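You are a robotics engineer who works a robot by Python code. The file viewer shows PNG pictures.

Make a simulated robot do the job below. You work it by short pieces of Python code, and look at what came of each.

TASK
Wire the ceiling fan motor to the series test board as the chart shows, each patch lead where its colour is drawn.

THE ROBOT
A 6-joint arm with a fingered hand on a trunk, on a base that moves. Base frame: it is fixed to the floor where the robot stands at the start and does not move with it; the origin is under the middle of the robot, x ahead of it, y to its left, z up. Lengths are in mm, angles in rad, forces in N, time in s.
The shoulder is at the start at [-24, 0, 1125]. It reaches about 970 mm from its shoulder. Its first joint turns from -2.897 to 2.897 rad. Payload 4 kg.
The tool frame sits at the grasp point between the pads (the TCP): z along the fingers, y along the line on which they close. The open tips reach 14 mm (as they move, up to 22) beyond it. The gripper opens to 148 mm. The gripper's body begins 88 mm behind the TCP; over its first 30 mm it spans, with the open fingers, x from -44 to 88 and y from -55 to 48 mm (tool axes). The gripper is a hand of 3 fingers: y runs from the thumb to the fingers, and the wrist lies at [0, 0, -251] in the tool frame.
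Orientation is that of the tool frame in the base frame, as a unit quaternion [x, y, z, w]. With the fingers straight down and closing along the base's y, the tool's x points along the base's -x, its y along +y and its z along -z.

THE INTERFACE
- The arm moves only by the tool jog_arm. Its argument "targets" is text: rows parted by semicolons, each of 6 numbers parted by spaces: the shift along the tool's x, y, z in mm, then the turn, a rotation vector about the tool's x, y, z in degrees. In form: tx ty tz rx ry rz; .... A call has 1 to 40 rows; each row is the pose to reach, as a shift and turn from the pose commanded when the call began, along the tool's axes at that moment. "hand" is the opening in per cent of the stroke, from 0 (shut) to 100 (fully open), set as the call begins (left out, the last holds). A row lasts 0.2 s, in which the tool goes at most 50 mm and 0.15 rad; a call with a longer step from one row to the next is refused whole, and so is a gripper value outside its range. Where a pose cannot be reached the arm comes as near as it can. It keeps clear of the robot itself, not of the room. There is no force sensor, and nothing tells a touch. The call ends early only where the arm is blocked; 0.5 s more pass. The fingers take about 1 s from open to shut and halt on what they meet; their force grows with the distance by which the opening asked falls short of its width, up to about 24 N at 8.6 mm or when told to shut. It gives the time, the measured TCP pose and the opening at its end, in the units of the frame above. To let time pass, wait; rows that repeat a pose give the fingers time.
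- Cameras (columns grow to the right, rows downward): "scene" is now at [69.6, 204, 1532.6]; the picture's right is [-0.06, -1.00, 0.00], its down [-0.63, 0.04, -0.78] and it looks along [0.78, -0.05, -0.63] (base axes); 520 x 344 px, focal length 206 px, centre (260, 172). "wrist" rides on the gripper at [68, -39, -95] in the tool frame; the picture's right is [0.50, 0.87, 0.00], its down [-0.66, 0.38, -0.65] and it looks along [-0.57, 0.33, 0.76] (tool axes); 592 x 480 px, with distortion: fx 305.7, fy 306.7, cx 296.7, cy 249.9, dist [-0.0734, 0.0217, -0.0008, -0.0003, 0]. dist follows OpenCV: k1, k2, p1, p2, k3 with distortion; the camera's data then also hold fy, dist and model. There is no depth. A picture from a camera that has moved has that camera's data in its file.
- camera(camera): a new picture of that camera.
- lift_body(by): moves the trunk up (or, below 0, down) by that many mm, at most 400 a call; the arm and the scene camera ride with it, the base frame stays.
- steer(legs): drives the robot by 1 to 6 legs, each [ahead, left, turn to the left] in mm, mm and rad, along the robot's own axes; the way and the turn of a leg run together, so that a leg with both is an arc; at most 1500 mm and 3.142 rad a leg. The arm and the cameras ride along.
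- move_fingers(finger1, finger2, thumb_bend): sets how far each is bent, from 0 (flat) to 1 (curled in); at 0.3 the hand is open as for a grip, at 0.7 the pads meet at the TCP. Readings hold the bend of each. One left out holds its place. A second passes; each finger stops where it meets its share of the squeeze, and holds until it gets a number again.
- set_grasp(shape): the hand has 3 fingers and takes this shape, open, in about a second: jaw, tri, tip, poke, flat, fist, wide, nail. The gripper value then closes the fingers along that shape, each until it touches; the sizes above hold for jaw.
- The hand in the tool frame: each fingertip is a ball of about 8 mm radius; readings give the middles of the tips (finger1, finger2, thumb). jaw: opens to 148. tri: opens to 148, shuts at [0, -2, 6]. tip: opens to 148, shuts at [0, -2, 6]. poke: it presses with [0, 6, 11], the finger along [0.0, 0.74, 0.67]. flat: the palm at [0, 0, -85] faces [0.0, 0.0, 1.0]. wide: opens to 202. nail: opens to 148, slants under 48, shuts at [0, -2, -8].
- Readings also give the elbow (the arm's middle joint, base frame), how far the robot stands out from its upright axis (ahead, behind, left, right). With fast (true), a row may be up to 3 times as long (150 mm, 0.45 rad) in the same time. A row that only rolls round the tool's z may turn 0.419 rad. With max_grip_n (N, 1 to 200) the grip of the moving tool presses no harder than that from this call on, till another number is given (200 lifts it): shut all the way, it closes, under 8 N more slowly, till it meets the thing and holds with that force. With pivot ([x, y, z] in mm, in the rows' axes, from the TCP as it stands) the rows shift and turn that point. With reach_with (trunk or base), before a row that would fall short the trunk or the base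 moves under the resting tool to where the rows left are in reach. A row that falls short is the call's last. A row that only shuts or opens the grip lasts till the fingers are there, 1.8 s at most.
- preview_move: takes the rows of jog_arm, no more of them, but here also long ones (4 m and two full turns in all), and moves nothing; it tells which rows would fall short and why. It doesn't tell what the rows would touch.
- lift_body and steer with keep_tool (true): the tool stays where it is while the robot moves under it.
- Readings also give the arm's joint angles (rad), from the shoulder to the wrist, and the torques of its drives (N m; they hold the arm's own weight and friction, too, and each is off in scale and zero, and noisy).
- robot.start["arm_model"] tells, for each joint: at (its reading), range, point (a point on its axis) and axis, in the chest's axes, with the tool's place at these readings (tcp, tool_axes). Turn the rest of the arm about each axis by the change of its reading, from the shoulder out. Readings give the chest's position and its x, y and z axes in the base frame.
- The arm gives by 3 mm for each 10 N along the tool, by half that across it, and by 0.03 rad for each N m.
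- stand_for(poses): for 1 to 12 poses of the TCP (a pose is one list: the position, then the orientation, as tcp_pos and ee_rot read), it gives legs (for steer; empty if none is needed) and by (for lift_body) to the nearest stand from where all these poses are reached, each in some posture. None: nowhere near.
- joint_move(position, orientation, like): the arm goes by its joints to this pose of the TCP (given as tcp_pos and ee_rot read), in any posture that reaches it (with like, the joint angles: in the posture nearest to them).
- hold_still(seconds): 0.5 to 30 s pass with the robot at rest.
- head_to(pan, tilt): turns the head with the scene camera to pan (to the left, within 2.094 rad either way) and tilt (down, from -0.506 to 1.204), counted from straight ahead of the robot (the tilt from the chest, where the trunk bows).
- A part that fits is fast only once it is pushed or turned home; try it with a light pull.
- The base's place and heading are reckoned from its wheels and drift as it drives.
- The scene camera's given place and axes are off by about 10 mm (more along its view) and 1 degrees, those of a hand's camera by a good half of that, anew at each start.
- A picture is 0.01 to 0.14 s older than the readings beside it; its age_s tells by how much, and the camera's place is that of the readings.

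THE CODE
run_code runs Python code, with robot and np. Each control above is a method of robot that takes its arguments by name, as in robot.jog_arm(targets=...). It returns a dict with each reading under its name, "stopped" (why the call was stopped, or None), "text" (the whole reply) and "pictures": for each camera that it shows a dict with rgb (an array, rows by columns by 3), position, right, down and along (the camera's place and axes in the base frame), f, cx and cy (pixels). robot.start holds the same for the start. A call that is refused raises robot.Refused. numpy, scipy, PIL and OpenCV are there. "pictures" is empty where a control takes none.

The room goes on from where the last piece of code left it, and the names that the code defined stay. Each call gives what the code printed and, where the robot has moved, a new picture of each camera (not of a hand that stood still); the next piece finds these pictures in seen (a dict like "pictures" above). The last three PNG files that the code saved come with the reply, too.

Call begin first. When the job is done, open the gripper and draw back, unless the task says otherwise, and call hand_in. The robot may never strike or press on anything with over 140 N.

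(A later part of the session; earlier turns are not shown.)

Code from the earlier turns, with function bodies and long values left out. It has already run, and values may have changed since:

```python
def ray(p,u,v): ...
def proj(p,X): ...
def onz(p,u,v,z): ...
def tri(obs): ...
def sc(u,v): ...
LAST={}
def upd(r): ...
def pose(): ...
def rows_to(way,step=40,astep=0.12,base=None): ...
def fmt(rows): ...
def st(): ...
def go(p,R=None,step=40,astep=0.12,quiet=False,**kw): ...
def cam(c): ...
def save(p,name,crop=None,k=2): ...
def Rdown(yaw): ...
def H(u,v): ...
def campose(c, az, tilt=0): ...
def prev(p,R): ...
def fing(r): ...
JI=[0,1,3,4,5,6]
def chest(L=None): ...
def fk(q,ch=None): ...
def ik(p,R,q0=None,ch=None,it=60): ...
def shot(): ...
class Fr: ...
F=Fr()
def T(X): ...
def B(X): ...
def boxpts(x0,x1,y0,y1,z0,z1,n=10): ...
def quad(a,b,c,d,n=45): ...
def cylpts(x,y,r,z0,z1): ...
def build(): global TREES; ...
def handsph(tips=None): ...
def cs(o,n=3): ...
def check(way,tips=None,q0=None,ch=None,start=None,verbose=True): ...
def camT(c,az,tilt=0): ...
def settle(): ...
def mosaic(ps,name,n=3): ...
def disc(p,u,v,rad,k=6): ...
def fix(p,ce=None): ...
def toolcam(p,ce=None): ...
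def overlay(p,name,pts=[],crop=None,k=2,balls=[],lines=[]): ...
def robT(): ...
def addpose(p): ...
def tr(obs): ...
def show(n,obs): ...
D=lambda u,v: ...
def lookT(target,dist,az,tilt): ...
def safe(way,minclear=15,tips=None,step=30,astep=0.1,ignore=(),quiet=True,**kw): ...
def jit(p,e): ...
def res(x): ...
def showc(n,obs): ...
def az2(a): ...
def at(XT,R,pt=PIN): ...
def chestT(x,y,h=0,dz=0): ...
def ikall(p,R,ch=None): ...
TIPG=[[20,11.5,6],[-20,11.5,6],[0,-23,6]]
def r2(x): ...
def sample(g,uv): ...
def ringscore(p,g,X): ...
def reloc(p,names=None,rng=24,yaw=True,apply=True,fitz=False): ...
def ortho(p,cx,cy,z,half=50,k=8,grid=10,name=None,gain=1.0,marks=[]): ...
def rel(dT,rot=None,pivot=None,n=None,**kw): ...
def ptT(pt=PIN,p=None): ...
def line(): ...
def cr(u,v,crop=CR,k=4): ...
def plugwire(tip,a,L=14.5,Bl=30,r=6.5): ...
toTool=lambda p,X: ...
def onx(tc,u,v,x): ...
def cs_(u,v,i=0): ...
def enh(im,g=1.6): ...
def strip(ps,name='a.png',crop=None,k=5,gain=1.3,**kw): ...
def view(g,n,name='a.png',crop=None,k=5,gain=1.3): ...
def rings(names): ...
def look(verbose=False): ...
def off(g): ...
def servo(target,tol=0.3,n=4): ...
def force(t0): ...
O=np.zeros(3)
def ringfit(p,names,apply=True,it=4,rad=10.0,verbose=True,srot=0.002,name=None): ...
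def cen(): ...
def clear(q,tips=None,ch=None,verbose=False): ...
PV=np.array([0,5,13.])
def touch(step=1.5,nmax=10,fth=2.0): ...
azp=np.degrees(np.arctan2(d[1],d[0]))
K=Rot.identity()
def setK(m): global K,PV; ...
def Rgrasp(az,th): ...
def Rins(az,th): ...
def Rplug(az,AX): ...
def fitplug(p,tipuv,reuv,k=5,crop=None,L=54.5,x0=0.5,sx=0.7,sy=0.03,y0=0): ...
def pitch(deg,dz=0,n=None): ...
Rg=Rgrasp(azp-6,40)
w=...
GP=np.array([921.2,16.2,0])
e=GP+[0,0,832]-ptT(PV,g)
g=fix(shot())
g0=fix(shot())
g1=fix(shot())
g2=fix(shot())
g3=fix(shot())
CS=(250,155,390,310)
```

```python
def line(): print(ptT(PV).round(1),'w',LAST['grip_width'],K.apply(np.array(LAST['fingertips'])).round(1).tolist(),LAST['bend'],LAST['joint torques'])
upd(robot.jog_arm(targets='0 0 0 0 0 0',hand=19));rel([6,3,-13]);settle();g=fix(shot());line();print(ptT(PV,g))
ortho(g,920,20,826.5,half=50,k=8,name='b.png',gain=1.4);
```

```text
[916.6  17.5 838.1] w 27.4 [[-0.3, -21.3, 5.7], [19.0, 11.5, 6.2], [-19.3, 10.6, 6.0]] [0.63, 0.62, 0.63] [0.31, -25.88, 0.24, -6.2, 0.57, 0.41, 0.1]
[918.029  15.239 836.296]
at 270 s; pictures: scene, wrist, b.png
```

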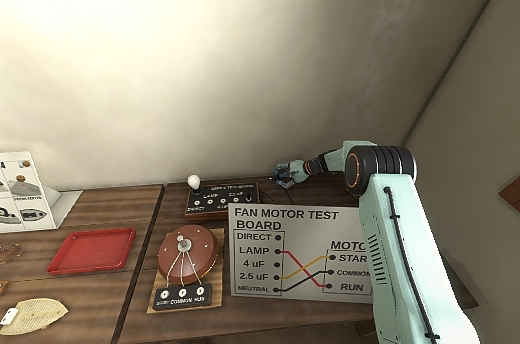

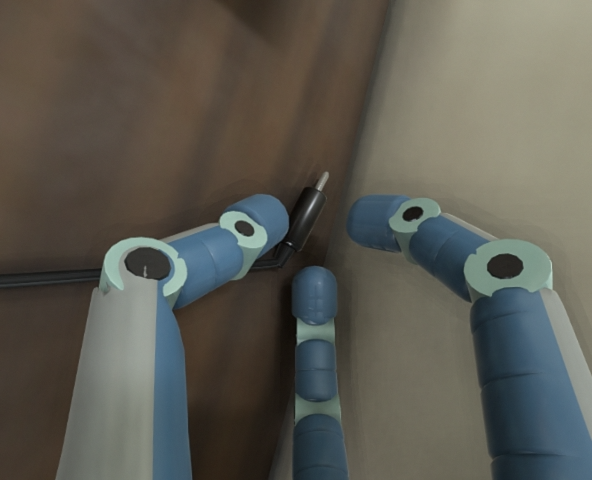

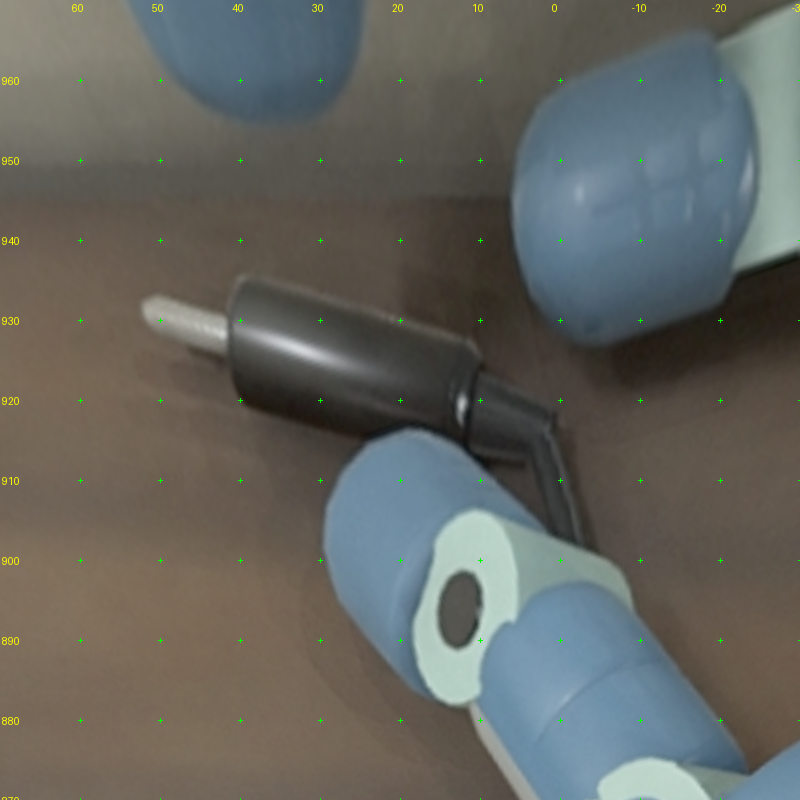

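```python
GP=np.array([922.0,21.5,0]);Rg=Rgrasp(68,40)
print(cs(clear(ik(*at(GP+[0,0,826],Rg,PV))[0],TIPG),5))
rel([0,0,3],rot=[0,0,68-(azp-6)],pivot=PV,hand=16);settle();g=fix(shot());rel(GP+[0,0,831]-ptT(PV,g));settle();g=fix(shot());print(ptT(PV,g));line()
t0=np.array(LAST['joint torques'])
rel((GP-ptT(PV,g))*[.7,.7,0]+[0,0,-2.5]);line();print(force(t0))
upd(robot.jog_arm(targets='0 0 0 0 0 0;0 0 0 0 0 0',hand=11,max_grip_n=10));line();print(force(t0));g0=fix(shot());print(ptT(PV,g0))
touch(step=1.2,nmax=6,fth=2);line();g1=fix(shot());print(ptT(PV,g1))
strip([g0,g1],k=5)
```

```text
fing-table:-2 fing-backwall:7 hand-backwall:24 arm-chart:31 hand-table:47
[920.542  21.658 831.357]
[920.2  24.1 833.2] w 23.6 [[0.3, -19.6, 5.4], [16.2, 10.3, 6.2], [-17.7, 10.6, 5.4]] [0.63, 0.64, 0.64] [0.31, -26.24, 0.19, -6.33, 0.62, 0.36, 0.11]
[921.9  25.3 830.6] w 23.6 [[0.3, -19.6, 5.4], [16.2, 10.3, 6.2], [-17.7, 10.6, 5.4]] [0.63, 0.64, 0.64] [0.29, -26.69, 0.35, -6.45, 0.69, 0.34, 0.1]
[-0.2  0.  -0.4]
[921.9  25.2 831.1] w 14.2 [[-0.0, -16.3, 6.0], [14.1, 7.9, 5.4], [-13.8, 8.3, 5.9]] [0.66, 0.66, 0.66] [0.35, -26.29, 0.21, -6.54, 0.63, 0.38, 0.13]
[-0.1  0.  -0.2]
[923.159  23.197 829.572]
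[922.4  23.5 829.1] [-0.2 -0.1 -0.1] df 0.0
[922.7  24.  826.9] [-0.2 -0.2  0.4] df 0.0
[922.   23.6 826. ] [ 0.  -0.1  0.3] df 0.0
[921.4  22.9 825.5] [-0.   1.   1.9] df 0.0
[921.1  22.9 825. ] [-1.4  0.8  4.6] df 1.7
[921.1  22.9 825. ] w 16.0 [[-0.0, -16.3, 6.0], [14.1, 7.9, 5.4], [-13.0, 7.5, 4.2]] [0.66, 0.65, 0.65] [1.24, -23.15, 0.27, -5.76, 0.11, -0.38, 0.03]
[923.036  21.866 823.793]
at 277 s; pictures: scene, wrist, a.png
```

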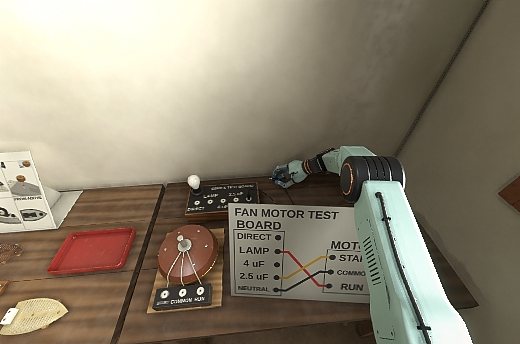

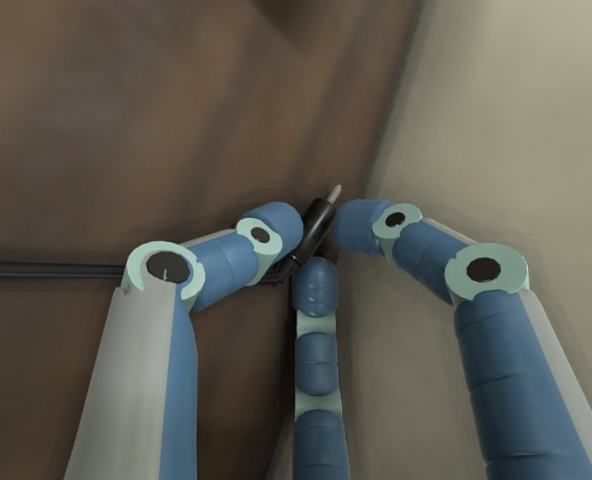

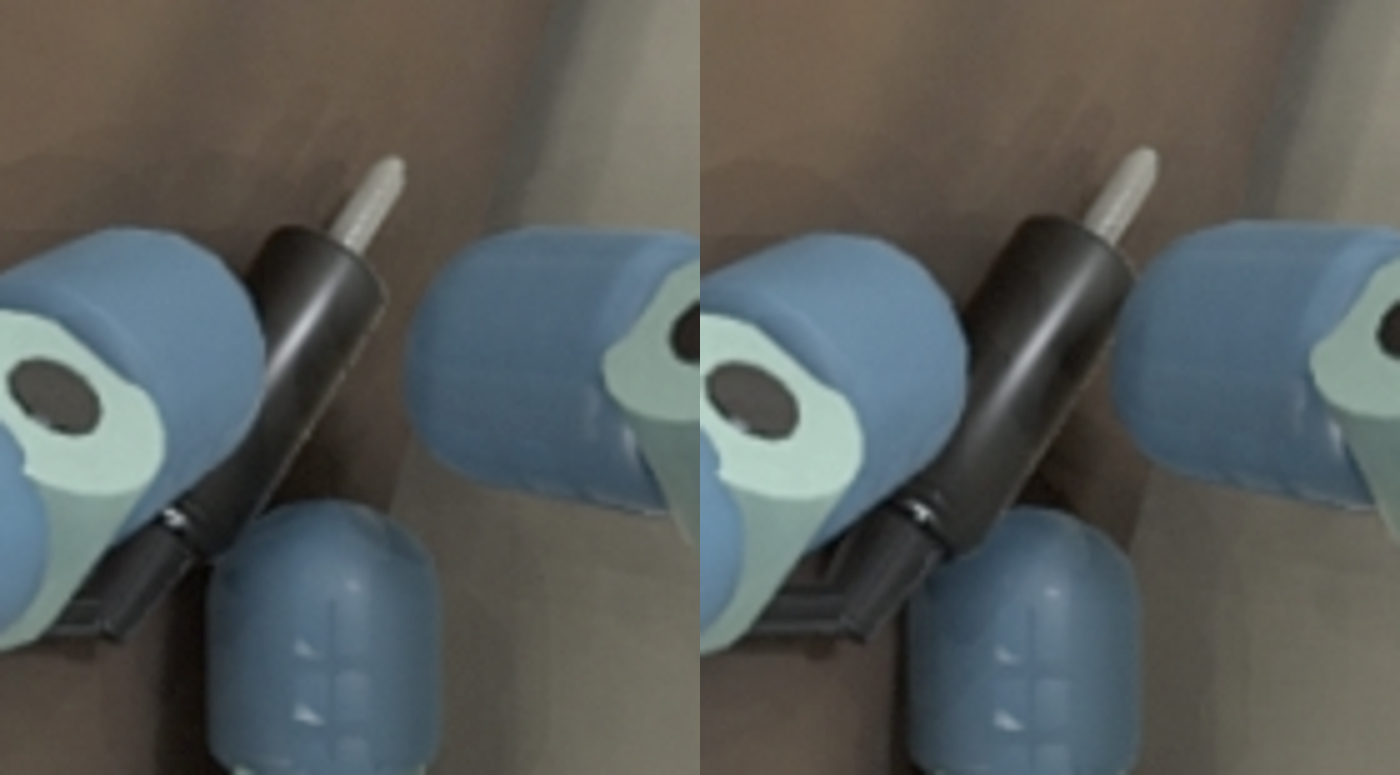

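```python
r=upd(robot.move_fingers(finger2=0.72,thumb_bend=0.72));line();g0=fix(shot())
rel([0,0,8],n=3);settle();line();g1=fix(shot())
strip([g0,g1],k=5)
```

```text
[921.   22.5 824.4] w 9.4 [[-0.0, -16.3, 6.0], [13.6, 5.6, 6.5], [-10.8, 6.9, 6.7]] [0.66, 0.65, 0.69] [0.11, -24.12, 0.32, -5.82, 0.23, -0.1, 0.13]
[921.3  23.6 831.6] w 10.0 [[-0.0, -16.3, 6.0], [13.5, 6.9, 7.1], [-10.4, 7.3, 9.8]] [0.66, 0.65, 0.7] [0.37, -26.15, 0.19, -6.62, 0.65, 0.4, 0.12]
at 279 s; pictures: scene, wrist, a.png
```

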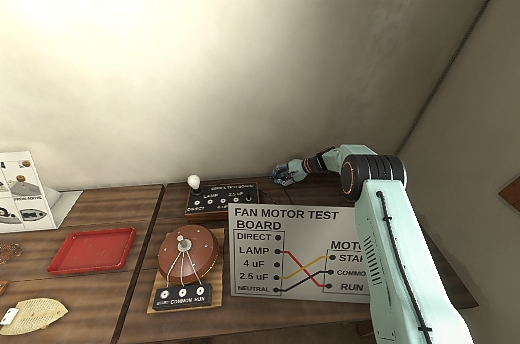

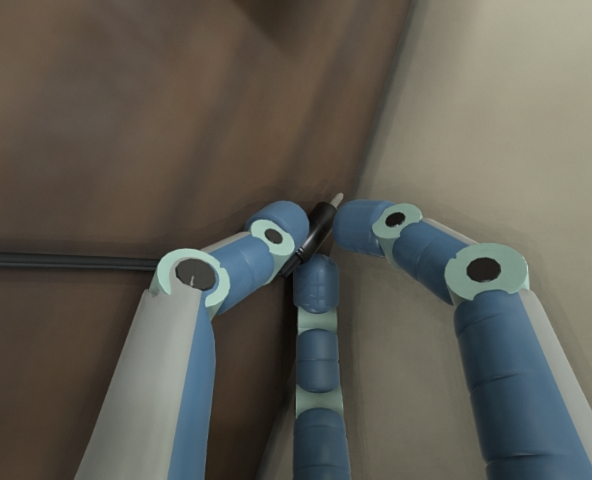

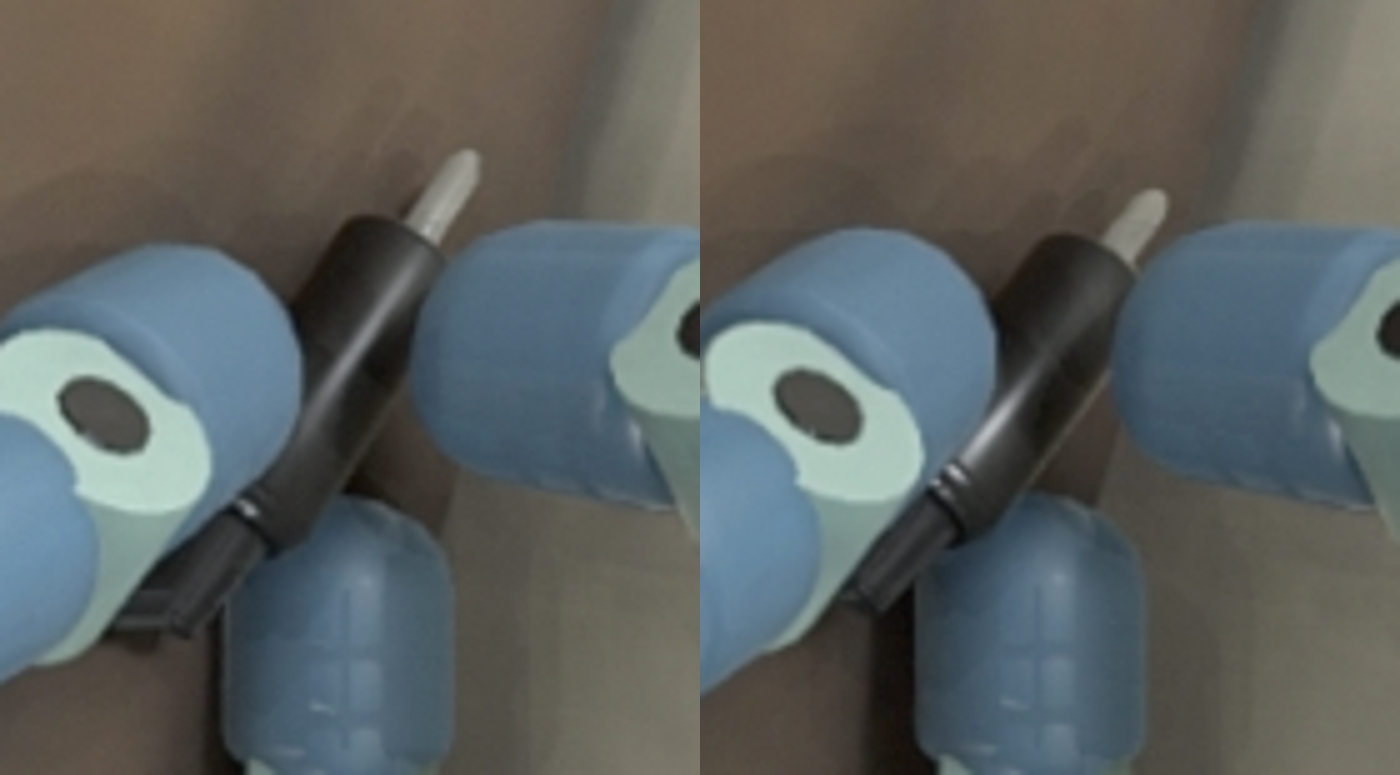

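```python
rel([-45,-5,6],n=8);settle();line();g0=fix(shot())
r=upd(robot.move_fingers(finger1=0.70));line();g1=fix(shot())
strip([g0,g1],k=5)
```

```text
[876.8  18.7 837.7] w 8.1 [[-0.0, -16.3, 6.0], [10.9, 7.5, 6.3], [-9.6, 6.0, 7.6]] [0.66, 0.67, 0.7] [0.34, -24.65, 0.26, -5.99, 0.54, 0.53, 0.14]
[876.9  18.6 837.7] w 2.0 [[-0.6, -9.2, 5.4], [10.9, 7.5, 6.3], [-9.6, 6.0, 7.6]] [0.69, 0.67, 0.7] [0.26, -24.93, 0.23, -5.79, 0.51, 0.5, 0.12]
at 283 s; pictures: scene, wrist, a.png
```

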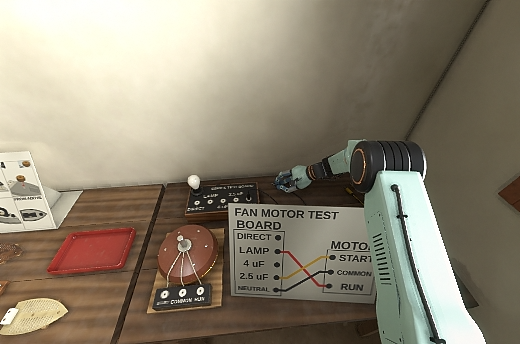

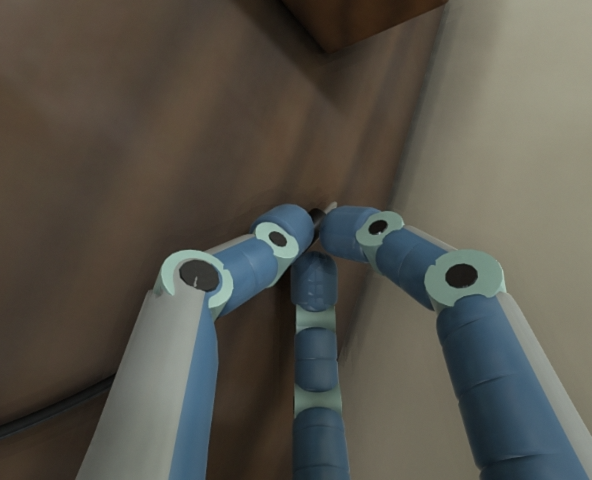

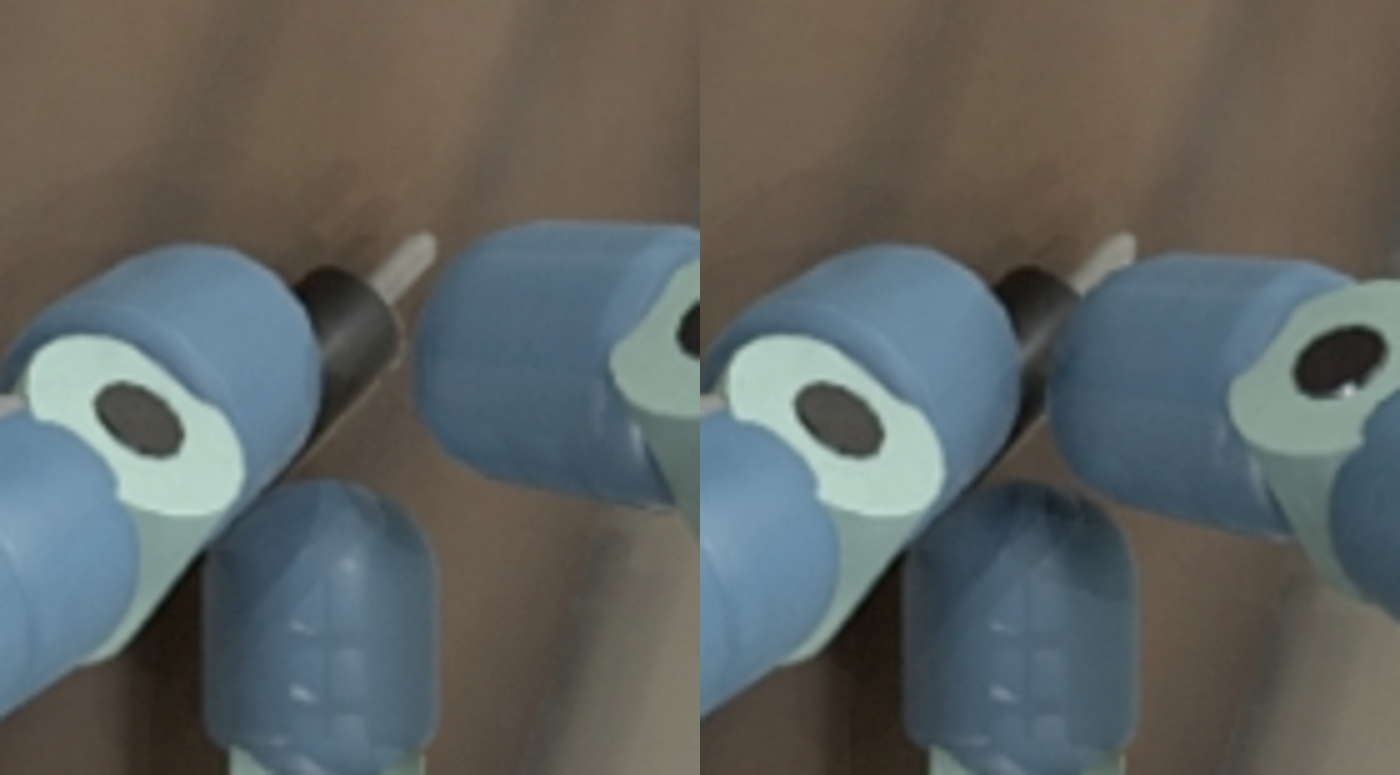

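```python
rel([0,0,15],n=3);settle();line();g2=fix(shot());strip([g1,g2],k=4,crop=(210,140,410,340))
```

```text
[877.   18.5 853.3] w 1.3 [[0.5, -8.0, 6.1], [10.9, 7.5, 6.3], [-9.6, 6.0, 7.6]] [0.7, 0.67, 0.7] [0.32, -24.85, 0.24, -5.8, 0.58, 0.45, 0.1]
at 284 s; pictures: scene, wrist, a.png
```

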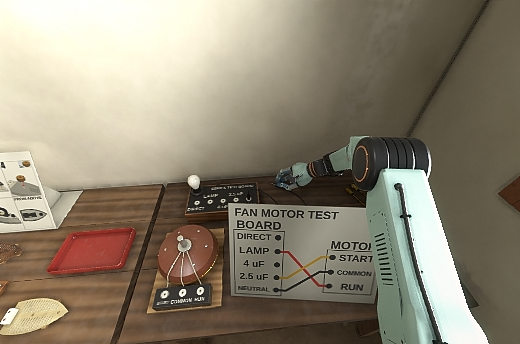

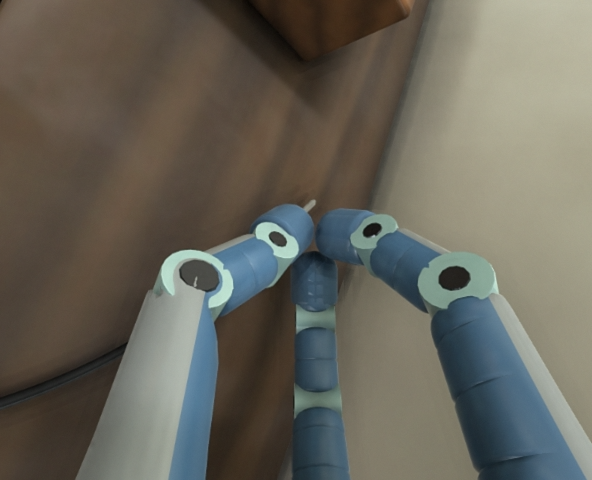

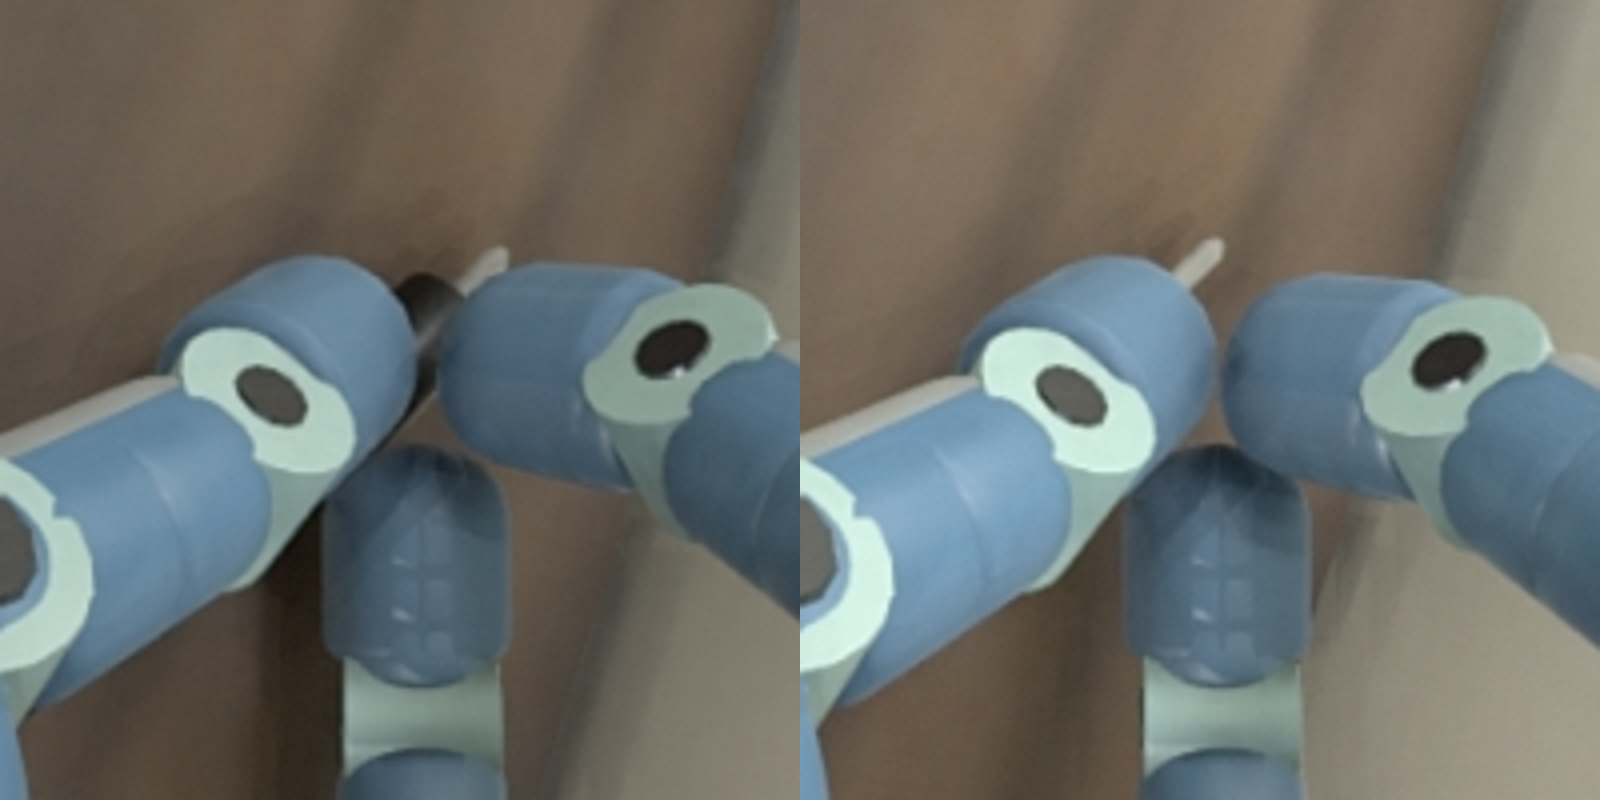

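```python
upd(robot.set_grasp(shape='jaw'))
```

```text
at 285 s; pictures: scene, wrist
```

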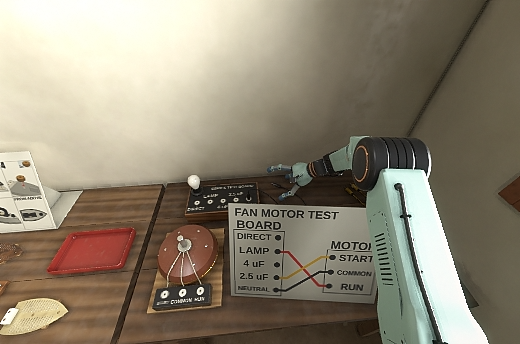

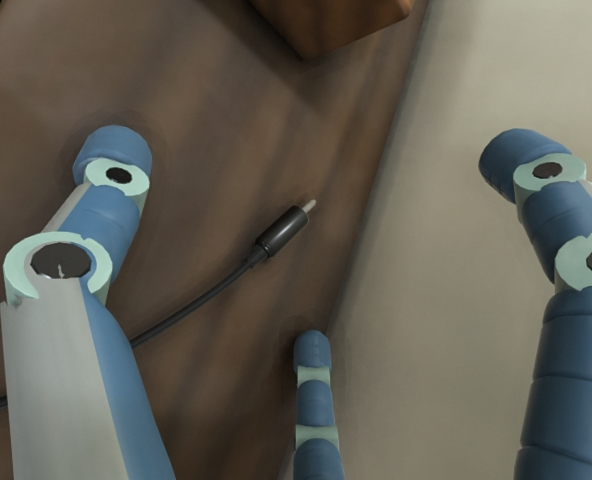

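```python
g=fix(shot());line()
def plugon(g,tipuv,reuv,z=826.5):
    tp=T(onz(g,*tipuv,z));re=T(onz(g,*reuv,z));d=(tp-re)/np.linalg.norm(tp-re);az=np.degrees(np.arctan2(d[1],d[0]));print('tip',tp,'rear',re,'len %.1f az %.1f'%(np.linalg.norm(tp-re),az));return tp,az
tp,azp=plugon(g,(315.5,200),(249,264))
ortho(g,*(tp-25*az2(azp))[:2],826.5,half=50,k=8,name='b.png',gain=1.4,marks=[tp[:2],(tp-54.5*az2(azp))[:2]])
upd(robot.jog_arm(targets='0 0 0 0 0 0',hand=17))
for th in (36,40):
  for q in ikall(*at(tp-32*az2(azp),Rgrasp(azp,th),PV)):
    if q[5]>0: print(th,q[JI].round(2),cs(clear(q,TIPG),5))
```

```text
[877.   18.5 853.3] w 131.2 [[-1.3, -74.5, 7.0], [65.5, 37.4, 7.5], [-67.0, 38.7, 6.6]] [0.34, 0.34, 0.34] [0.4, -24.69, 0.23, -5.99, 0.56, 0.47, 0.13]
tip [899.662  46.389 825.212] rear [872.148  -0.185 825.212] len 54.1 az 59.4
36 [ 0.17  1.    1.38  1.45  0.89 -1.31] fing-table:-3 hand-table:39 arm-chart:46 fing-backwall:55 fing-board:78
40 [ 0.16  0.98  1.38  1.37  0.83 -1.22] fing-table:-3 hand-table:46 arm-chart:53 fing-backwall:55 fing-board:76
at 288 s; pictures: scene, wrist, b.png
```

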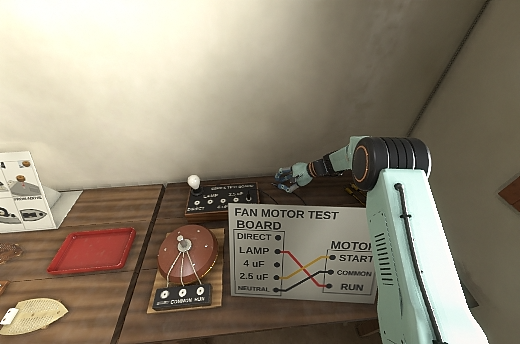

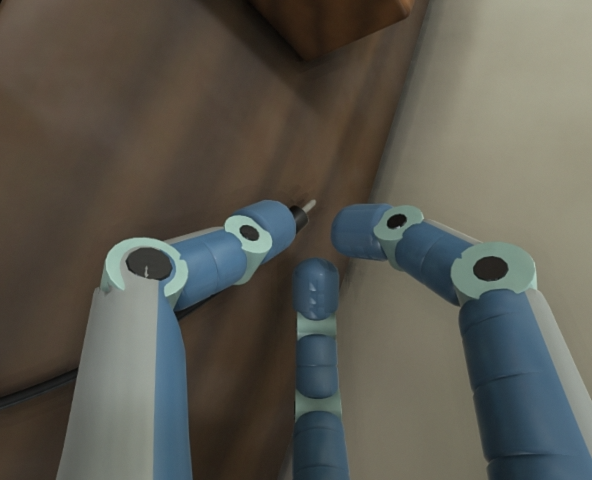

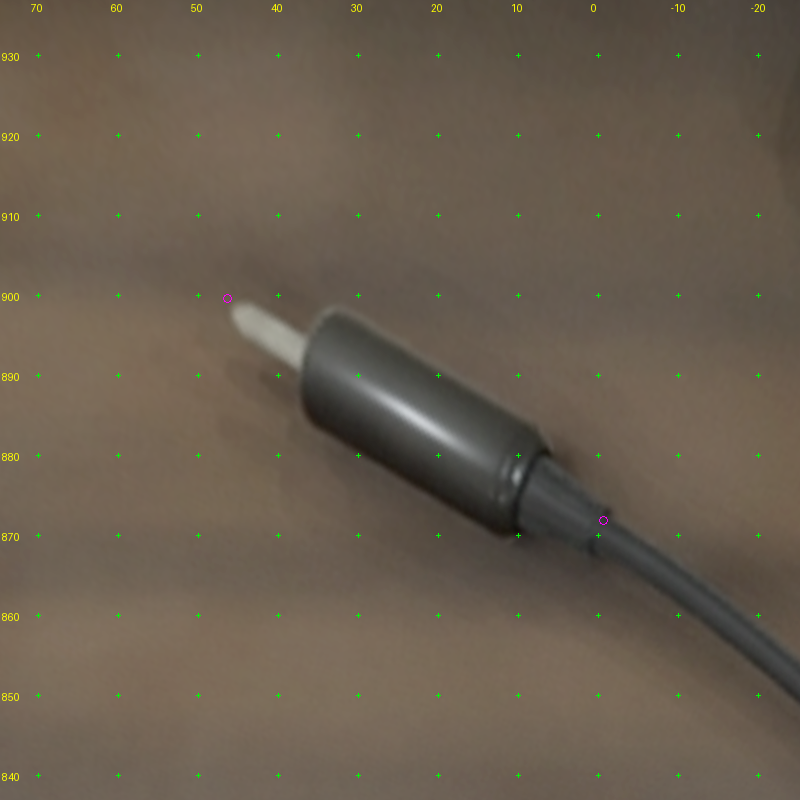

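```python
F.t[2]=0
def plugon(g,tipuv,reuv,z=826.5):
    z=z+F.t[2];tp=T(onz(g,*tipuv,z));re=T(onz(g,*reuv,z));d=(tp-re)/np.linalg.norm(tp-re);az=np.degrees(np.arctan2(d[1],d[0]));print('tip',tp,'rear',re,'len %.1f az %.1f'%(np.linalg.norm(tp-re),az));return tp,az
def relto(XT,R,pt,g=None,**kw):
    # relative move that brings tool point pt to XT and the orientation to R
    g=g or fix(shot());rv=F.R.inv().apply((R*g['R'].inv()).as_rotvec(degrees=True))
    return rel(np.array(XT)-ptT(pt,g),rot=rv,pivot=pt,**kw)
def lower(GP,Rg,h1=17,h2=11,z1=838,z2=830):
    relto([*GP[:2],z1],Rg,PV,hand=h1);settle();relto([*GP[:2],z2],Rg,PV);settle();g=fix(shot());print(ptT(PV,g))
    upd(robot.jog_arm(targets='0 0 0 0 0 0;0 0 0 0 0 0',hand=h2,max_grip_n=10))
    rel((GP-ptT(PV,g))*[.6,.6,0]+[0,0,-1.5]);touch(step=1.2,nmax=7,fth=2);line();g=fix(shot());print(ptT(PV,g));return g
tp,azp=np.array([899,46,826.5]),59.3;GP=tp-33*az2(azp);Rg=Rgrasp(azp,38)
g0=lower(GP,Rg)
upd(robot.jog_arm(targets='0 0 0 0 0 0',hand=0,max_grip_n=10));settle();line();g1=fix(shot())
rel([0,0,8],n=3);settle();line();g2=fix(shot())
strip([g0,g1,g2],k=4.5)
```

```text
[882.597  17.751 830.571]
[882.   17.5 829.1] [ 0.1 -0.   0.2] df 0.0
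[882.3  18.7 826.9] [0.2 0.  0.3] df 0.0
[881.   18.1 828. ] [0.  0.3 2.4] df 1.6
[881.   18.1 828. ] w 15.3 [[0.1, -16.3, 6.1], [13.9, 7.9, 5.5], [-12.5, 7.7, 5.9]] [0.66, 0.66, 0.66] [0.63, -22.64, 0.27, -5.25, 0.22, 0.24, 0.13]
[882.703  17.164 824.885]
[881.2  18.2 828. ] w 10.8 [[0.2, -3.5, 3.6], [11.0, 5.1, 3.8], [-10.9, 7.1, 4.9]] [0.72, 0.68, 0.66] [0.68, -23.02, 0.3, -4.48, 0.14, 0.21, 0.1]
[880.4  18.2 833.7] w 0.3 [[2.3, -3.5, 4.9], [7.7, 6.3, 3.9], [-6.6, 3.7, 5.3]] [0.71, 0.7, 0.7] [0.34, -24.33, 0.34, -5.61, 0.49, 0.59, 0.13]
at 296 s; pictures: scene, wrist, a.png
```

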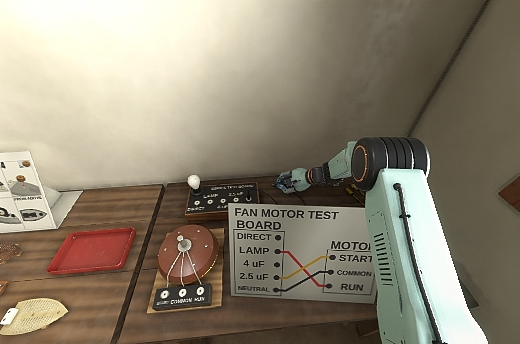

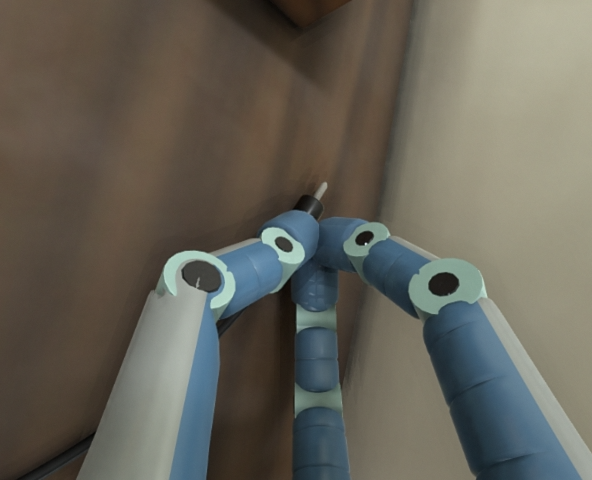

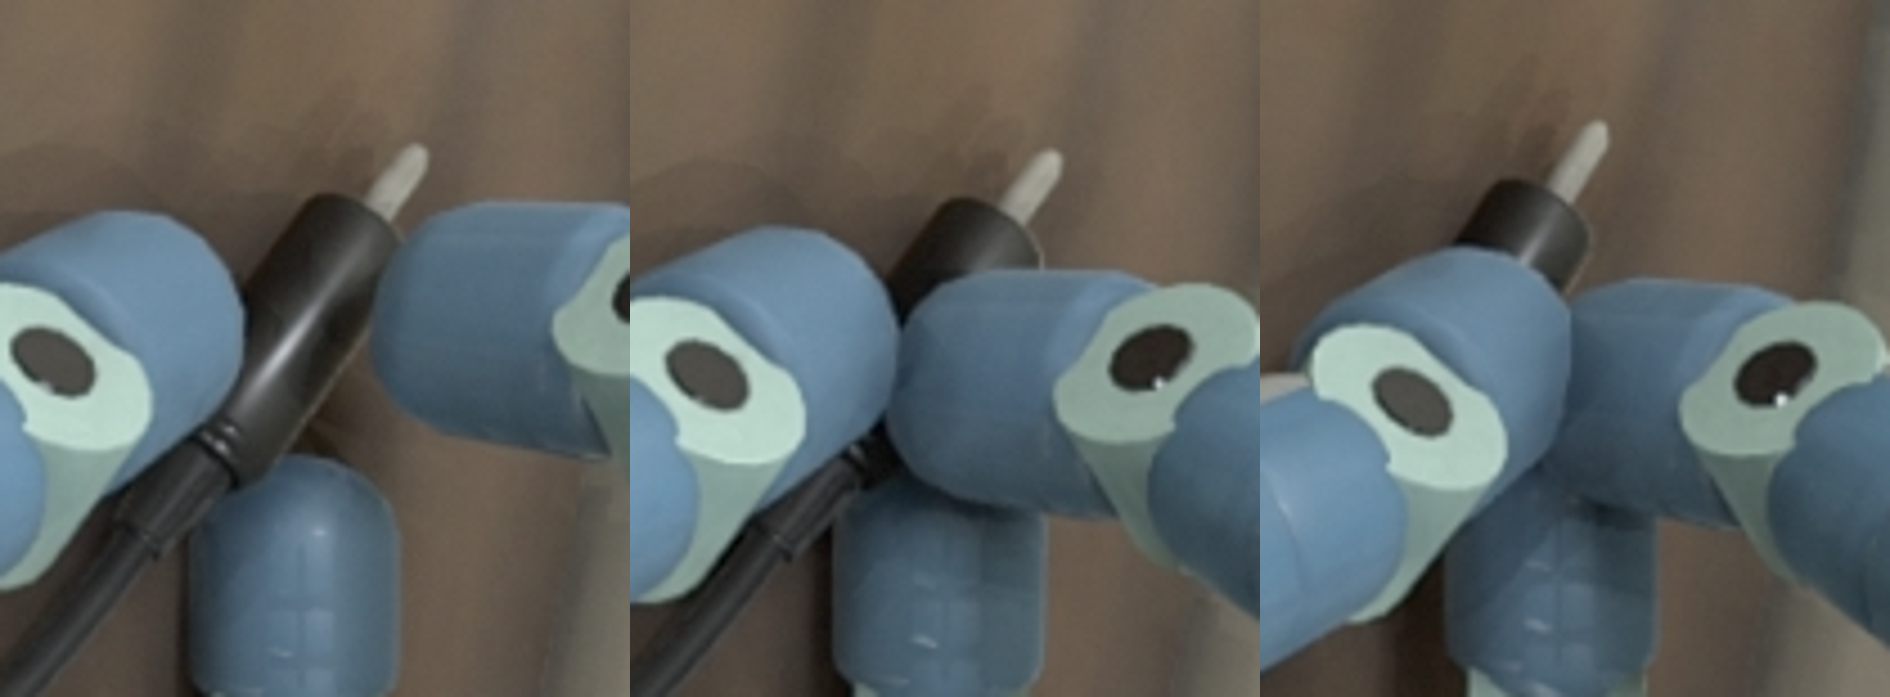

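```python
upd(robot.jog_arm(targets='0 0 0 0 0 0',hand=20));settle();g=fix(shot());line();save(g,'a.png',crop=CS,k=6)
```

```text
[880.4  18.2 833.7] w 28.5 [[-0.5, -23.3, 6.5], [19.2, 12.1, 6.4], [-19.7, 11.7, 5.7]] [0.62, 0.62, 0.62] [0.29, -24.32, 0.23, -5.53, 0.47, 0.58, 0.12]
at 298 s; pictures: scene, wrist, a.png
```

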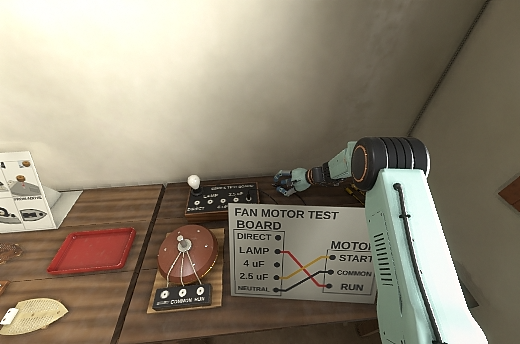

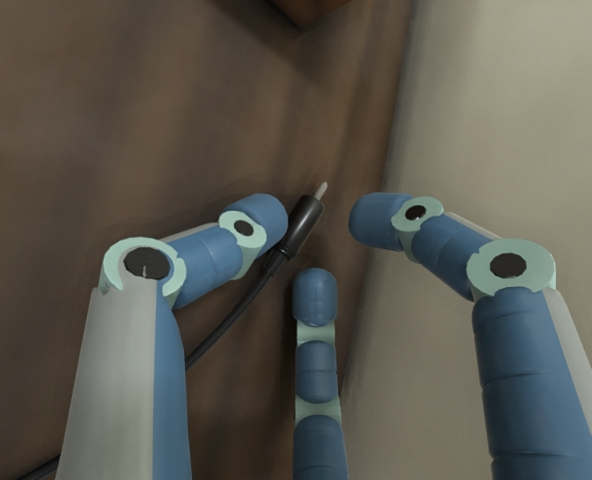

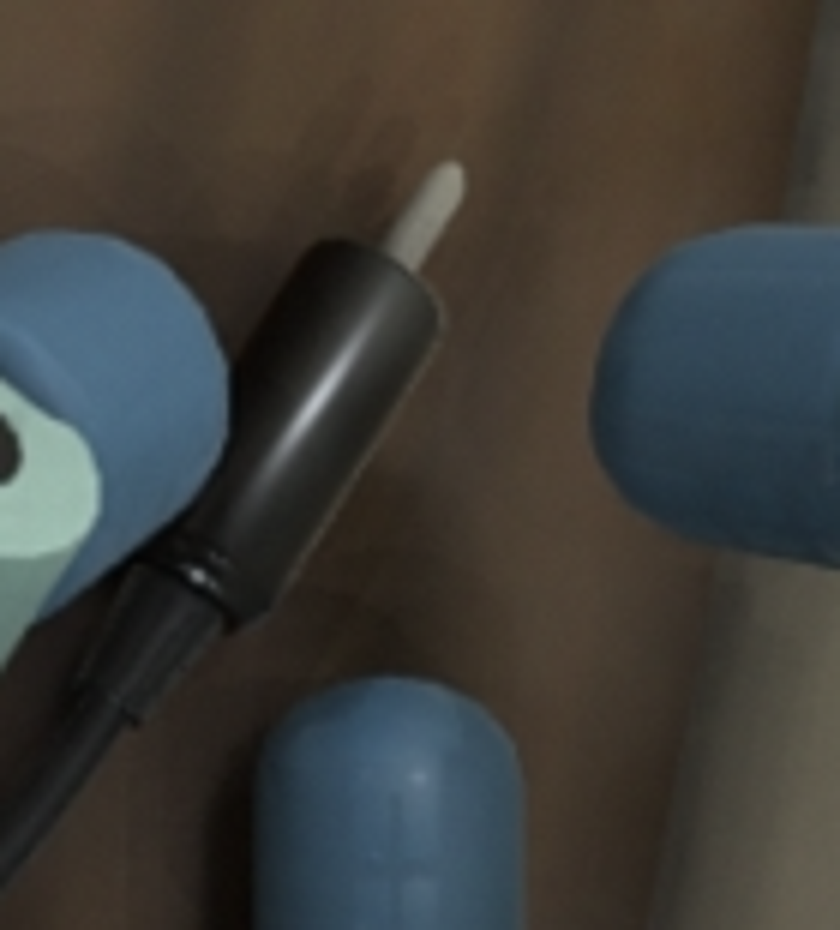

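```python
tp,azp=plugon(g,cr(456,161,CS,6),cr(105,705,CS,6));GP=tp-33*az2(azp);Rg=Rgrasp(azp,38)
g0=lower(GP,Rg,z1=835)
upd(robot.jog_arm(targets='0 0 0 0 0 0;0 0 0 0 0 0;0 0 0 0 0 0',hand=2,max_grip_n=200));settle();line();g1=fix(shot())
rel([0,0,8],n=3);settle();line();g2=fix(shot())
strip([g0,g1,g2],k=4.5)
```

```text
tip [896.59  48.17 826.5 ] rear [872.003  -0.483 826.5  ] len 54.5 az 63.2
[879.925  19.563 832.118]
[881.6  21.6 829.7] [-0.8 -0.4  0.6] df 0.0
[880.9  20.2 828.1] [-0.6 -0.4  0.4] df 0.0
[883.2  20.4 827.8] [-0.7 -0.5  0.5] df 0.0
[881.3  20.7 826.7] [-1.6  0.   3.3] df 0.0
[881.3  20.7 826.7] w 15.8 [[0.2, -16.5, 5.8], [13.6, 8.4, 5.9], [-13.3, 7.2, 6.0]] [0.66, 0.66, 0.66] [0.85, -22.89, 0.21, -5.54, 0.38, 0.04, 0.05]
[881.424  18.337 824.937]
[881.7  20.3 826.7] w 7.0 [[-1.4, -3.6, 2.4], [9.7, -0.3, 5.3], [-10.0, 5.5, 5.7]] [0.72, 0.7, 0.68] [0.19, -22.27, 0.35, -4.37, 0.05, 0.22, 0.12]
[881.5  21.  833.5] w 5.0 [[-0.3, -7.9, 4.6], [6.9, 3.9, 4.8], [-7.8, 5.7, 5.2]] [0.71, 0.7, 0.68] [0.38, -24.3, 0.25, -5.5, 0.41, 0.54, 0.13]
at 307 s; pictures: scene, wrist, a.png
```

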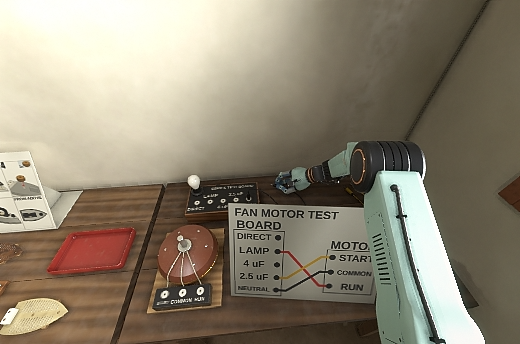

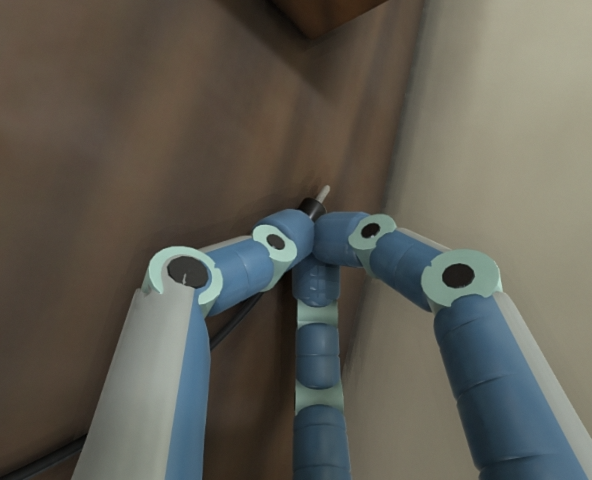

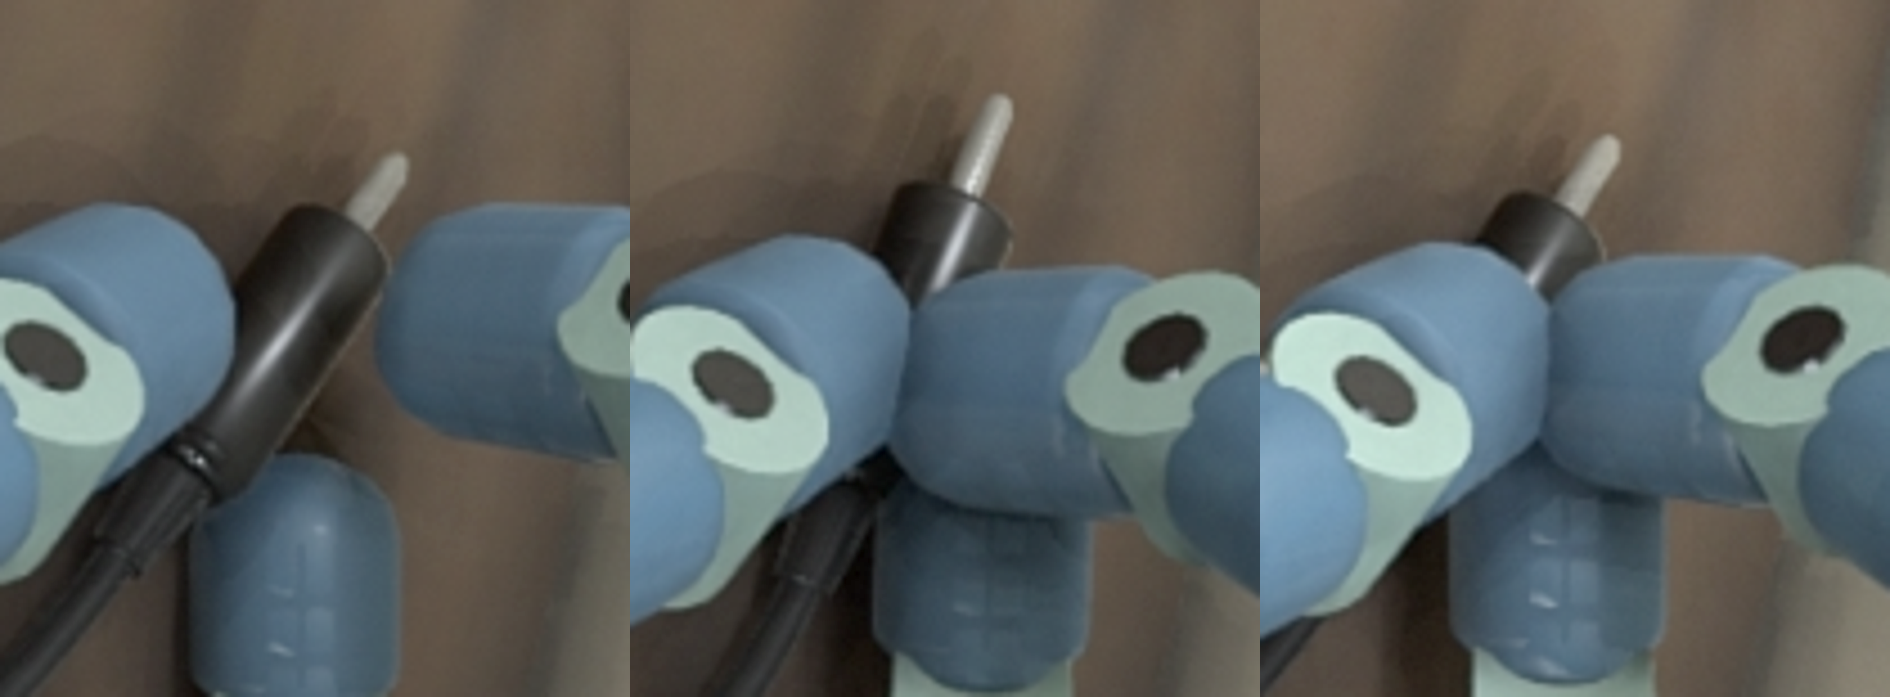

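```python
upd(robot.jog_arm(targets='0 0 0 0 0 0',hand=20));settle();g=fix(shot());line();save(g,'a.png',crop=CS,k=6)
```

```text
[881.5  21.  833.4] w 29.7 [[0.4, -21.3, 6.0], [20.1, 11.4, 6.1], [-20.4, 11.4, 6.1]] [0.62, 0.62, 0.62] [0.22, -24.72, 0.25, -5.7, 0.51, 0.56, 0.13]
at 308 s; pictures: scene, wrist, a.png
```

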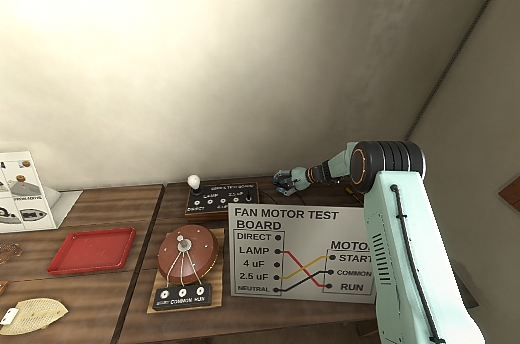

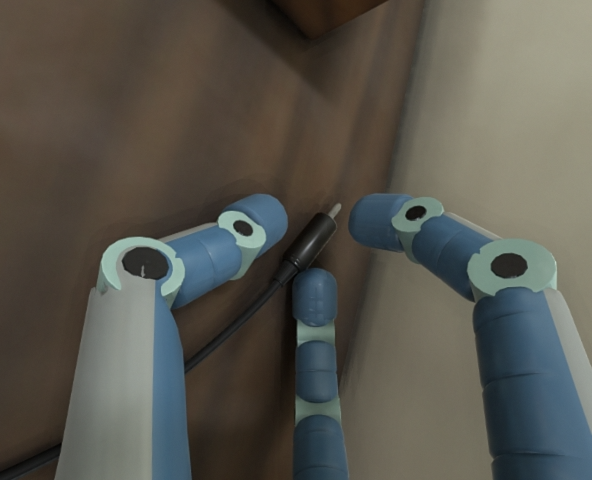

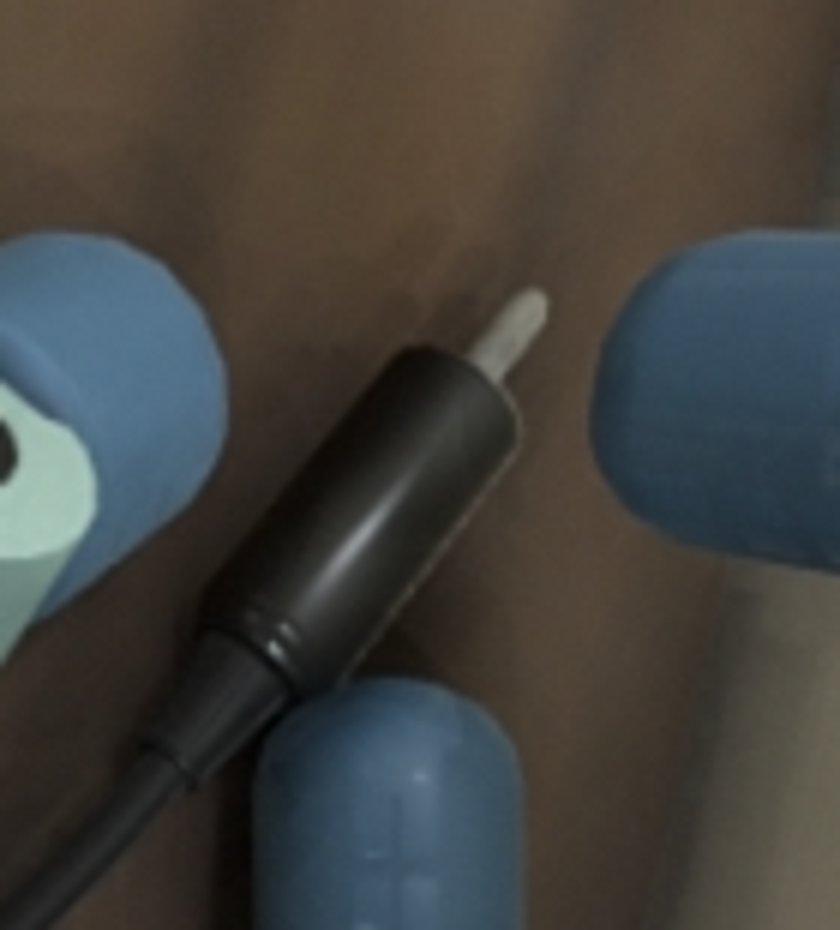

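```python
tp,azp=plugon(g,cr(541,290,CS,6),cr(166,762,CS,6));GP=tp-33*az2(azp)+3*az2(azp+90);print(GP);Rg=Rgrasp(azp+1,38)
g0=lower(GP,Rg,z1=832,h1=None or 19)
upd(robot.jog_arm(targets='0 0 0 0 0 0',max_grip_n=20))
r=upd(robot.move_fingers(finger2=0.8,thumb_bend=0.8));line();g1=fix(shot())
rel([0,0,8],n=3);line();g2=fix(shot())
strip([g0,g1,g2],k=4.5)
```

```text
tip [908.435  47.059 826.5  ] rear [880.201  -0.086 826.5  ] len 55.0 az 59.1
[888.906  20.289 826.5  ]
[890.609  21.042 829.868]
[887.3  20.8 827.9] [-0.3 -0.1 -0.2] df 0.0
[886.4  22.3 827.9] [-0.3  0.  -0.3] df 0.0
[886.3  22.3 827.6] [0.  0.5 1.3] df 0.0
[886.2  22.4 827.5] [-0.4  0.3  2.7] df 0.7
[886.2  22.4 827.5] w 16.9 [[0.2, -15.2, 4.2], [13.5, 8.0, 6.4], [-14.1, 7.9, 5.1]] [0.66, 0.66, 0.65] [0.77, -22.7, 0.35, -4.76, 0.34, 0.09, 0.06]
[886.951  19.687 825.335]
[888.2  21.8 824.2] w 8.1 [[0.2, -15.2, 4.2], [12.6, 0.5, 3.1], [-9.9, 6.4, 4.6]] [0.66, 0.69, 0.68] [0.27, -25.15, 0.27, -5.54, 0.54, 0.56, 0.09]
[887.3  22.7 833.4] w 8.1 [[0.2, -15.2, 4.2], [12.6, 0.5, 3.1], [-9.9, 6.4, 4.6]] [0.66, 0.69, 0.68] [0.24, -24.19, 0.27, -5.56, 0.45, 0.61, 0.16]
at 316 s; pictures: scene, wrist, a.png
```

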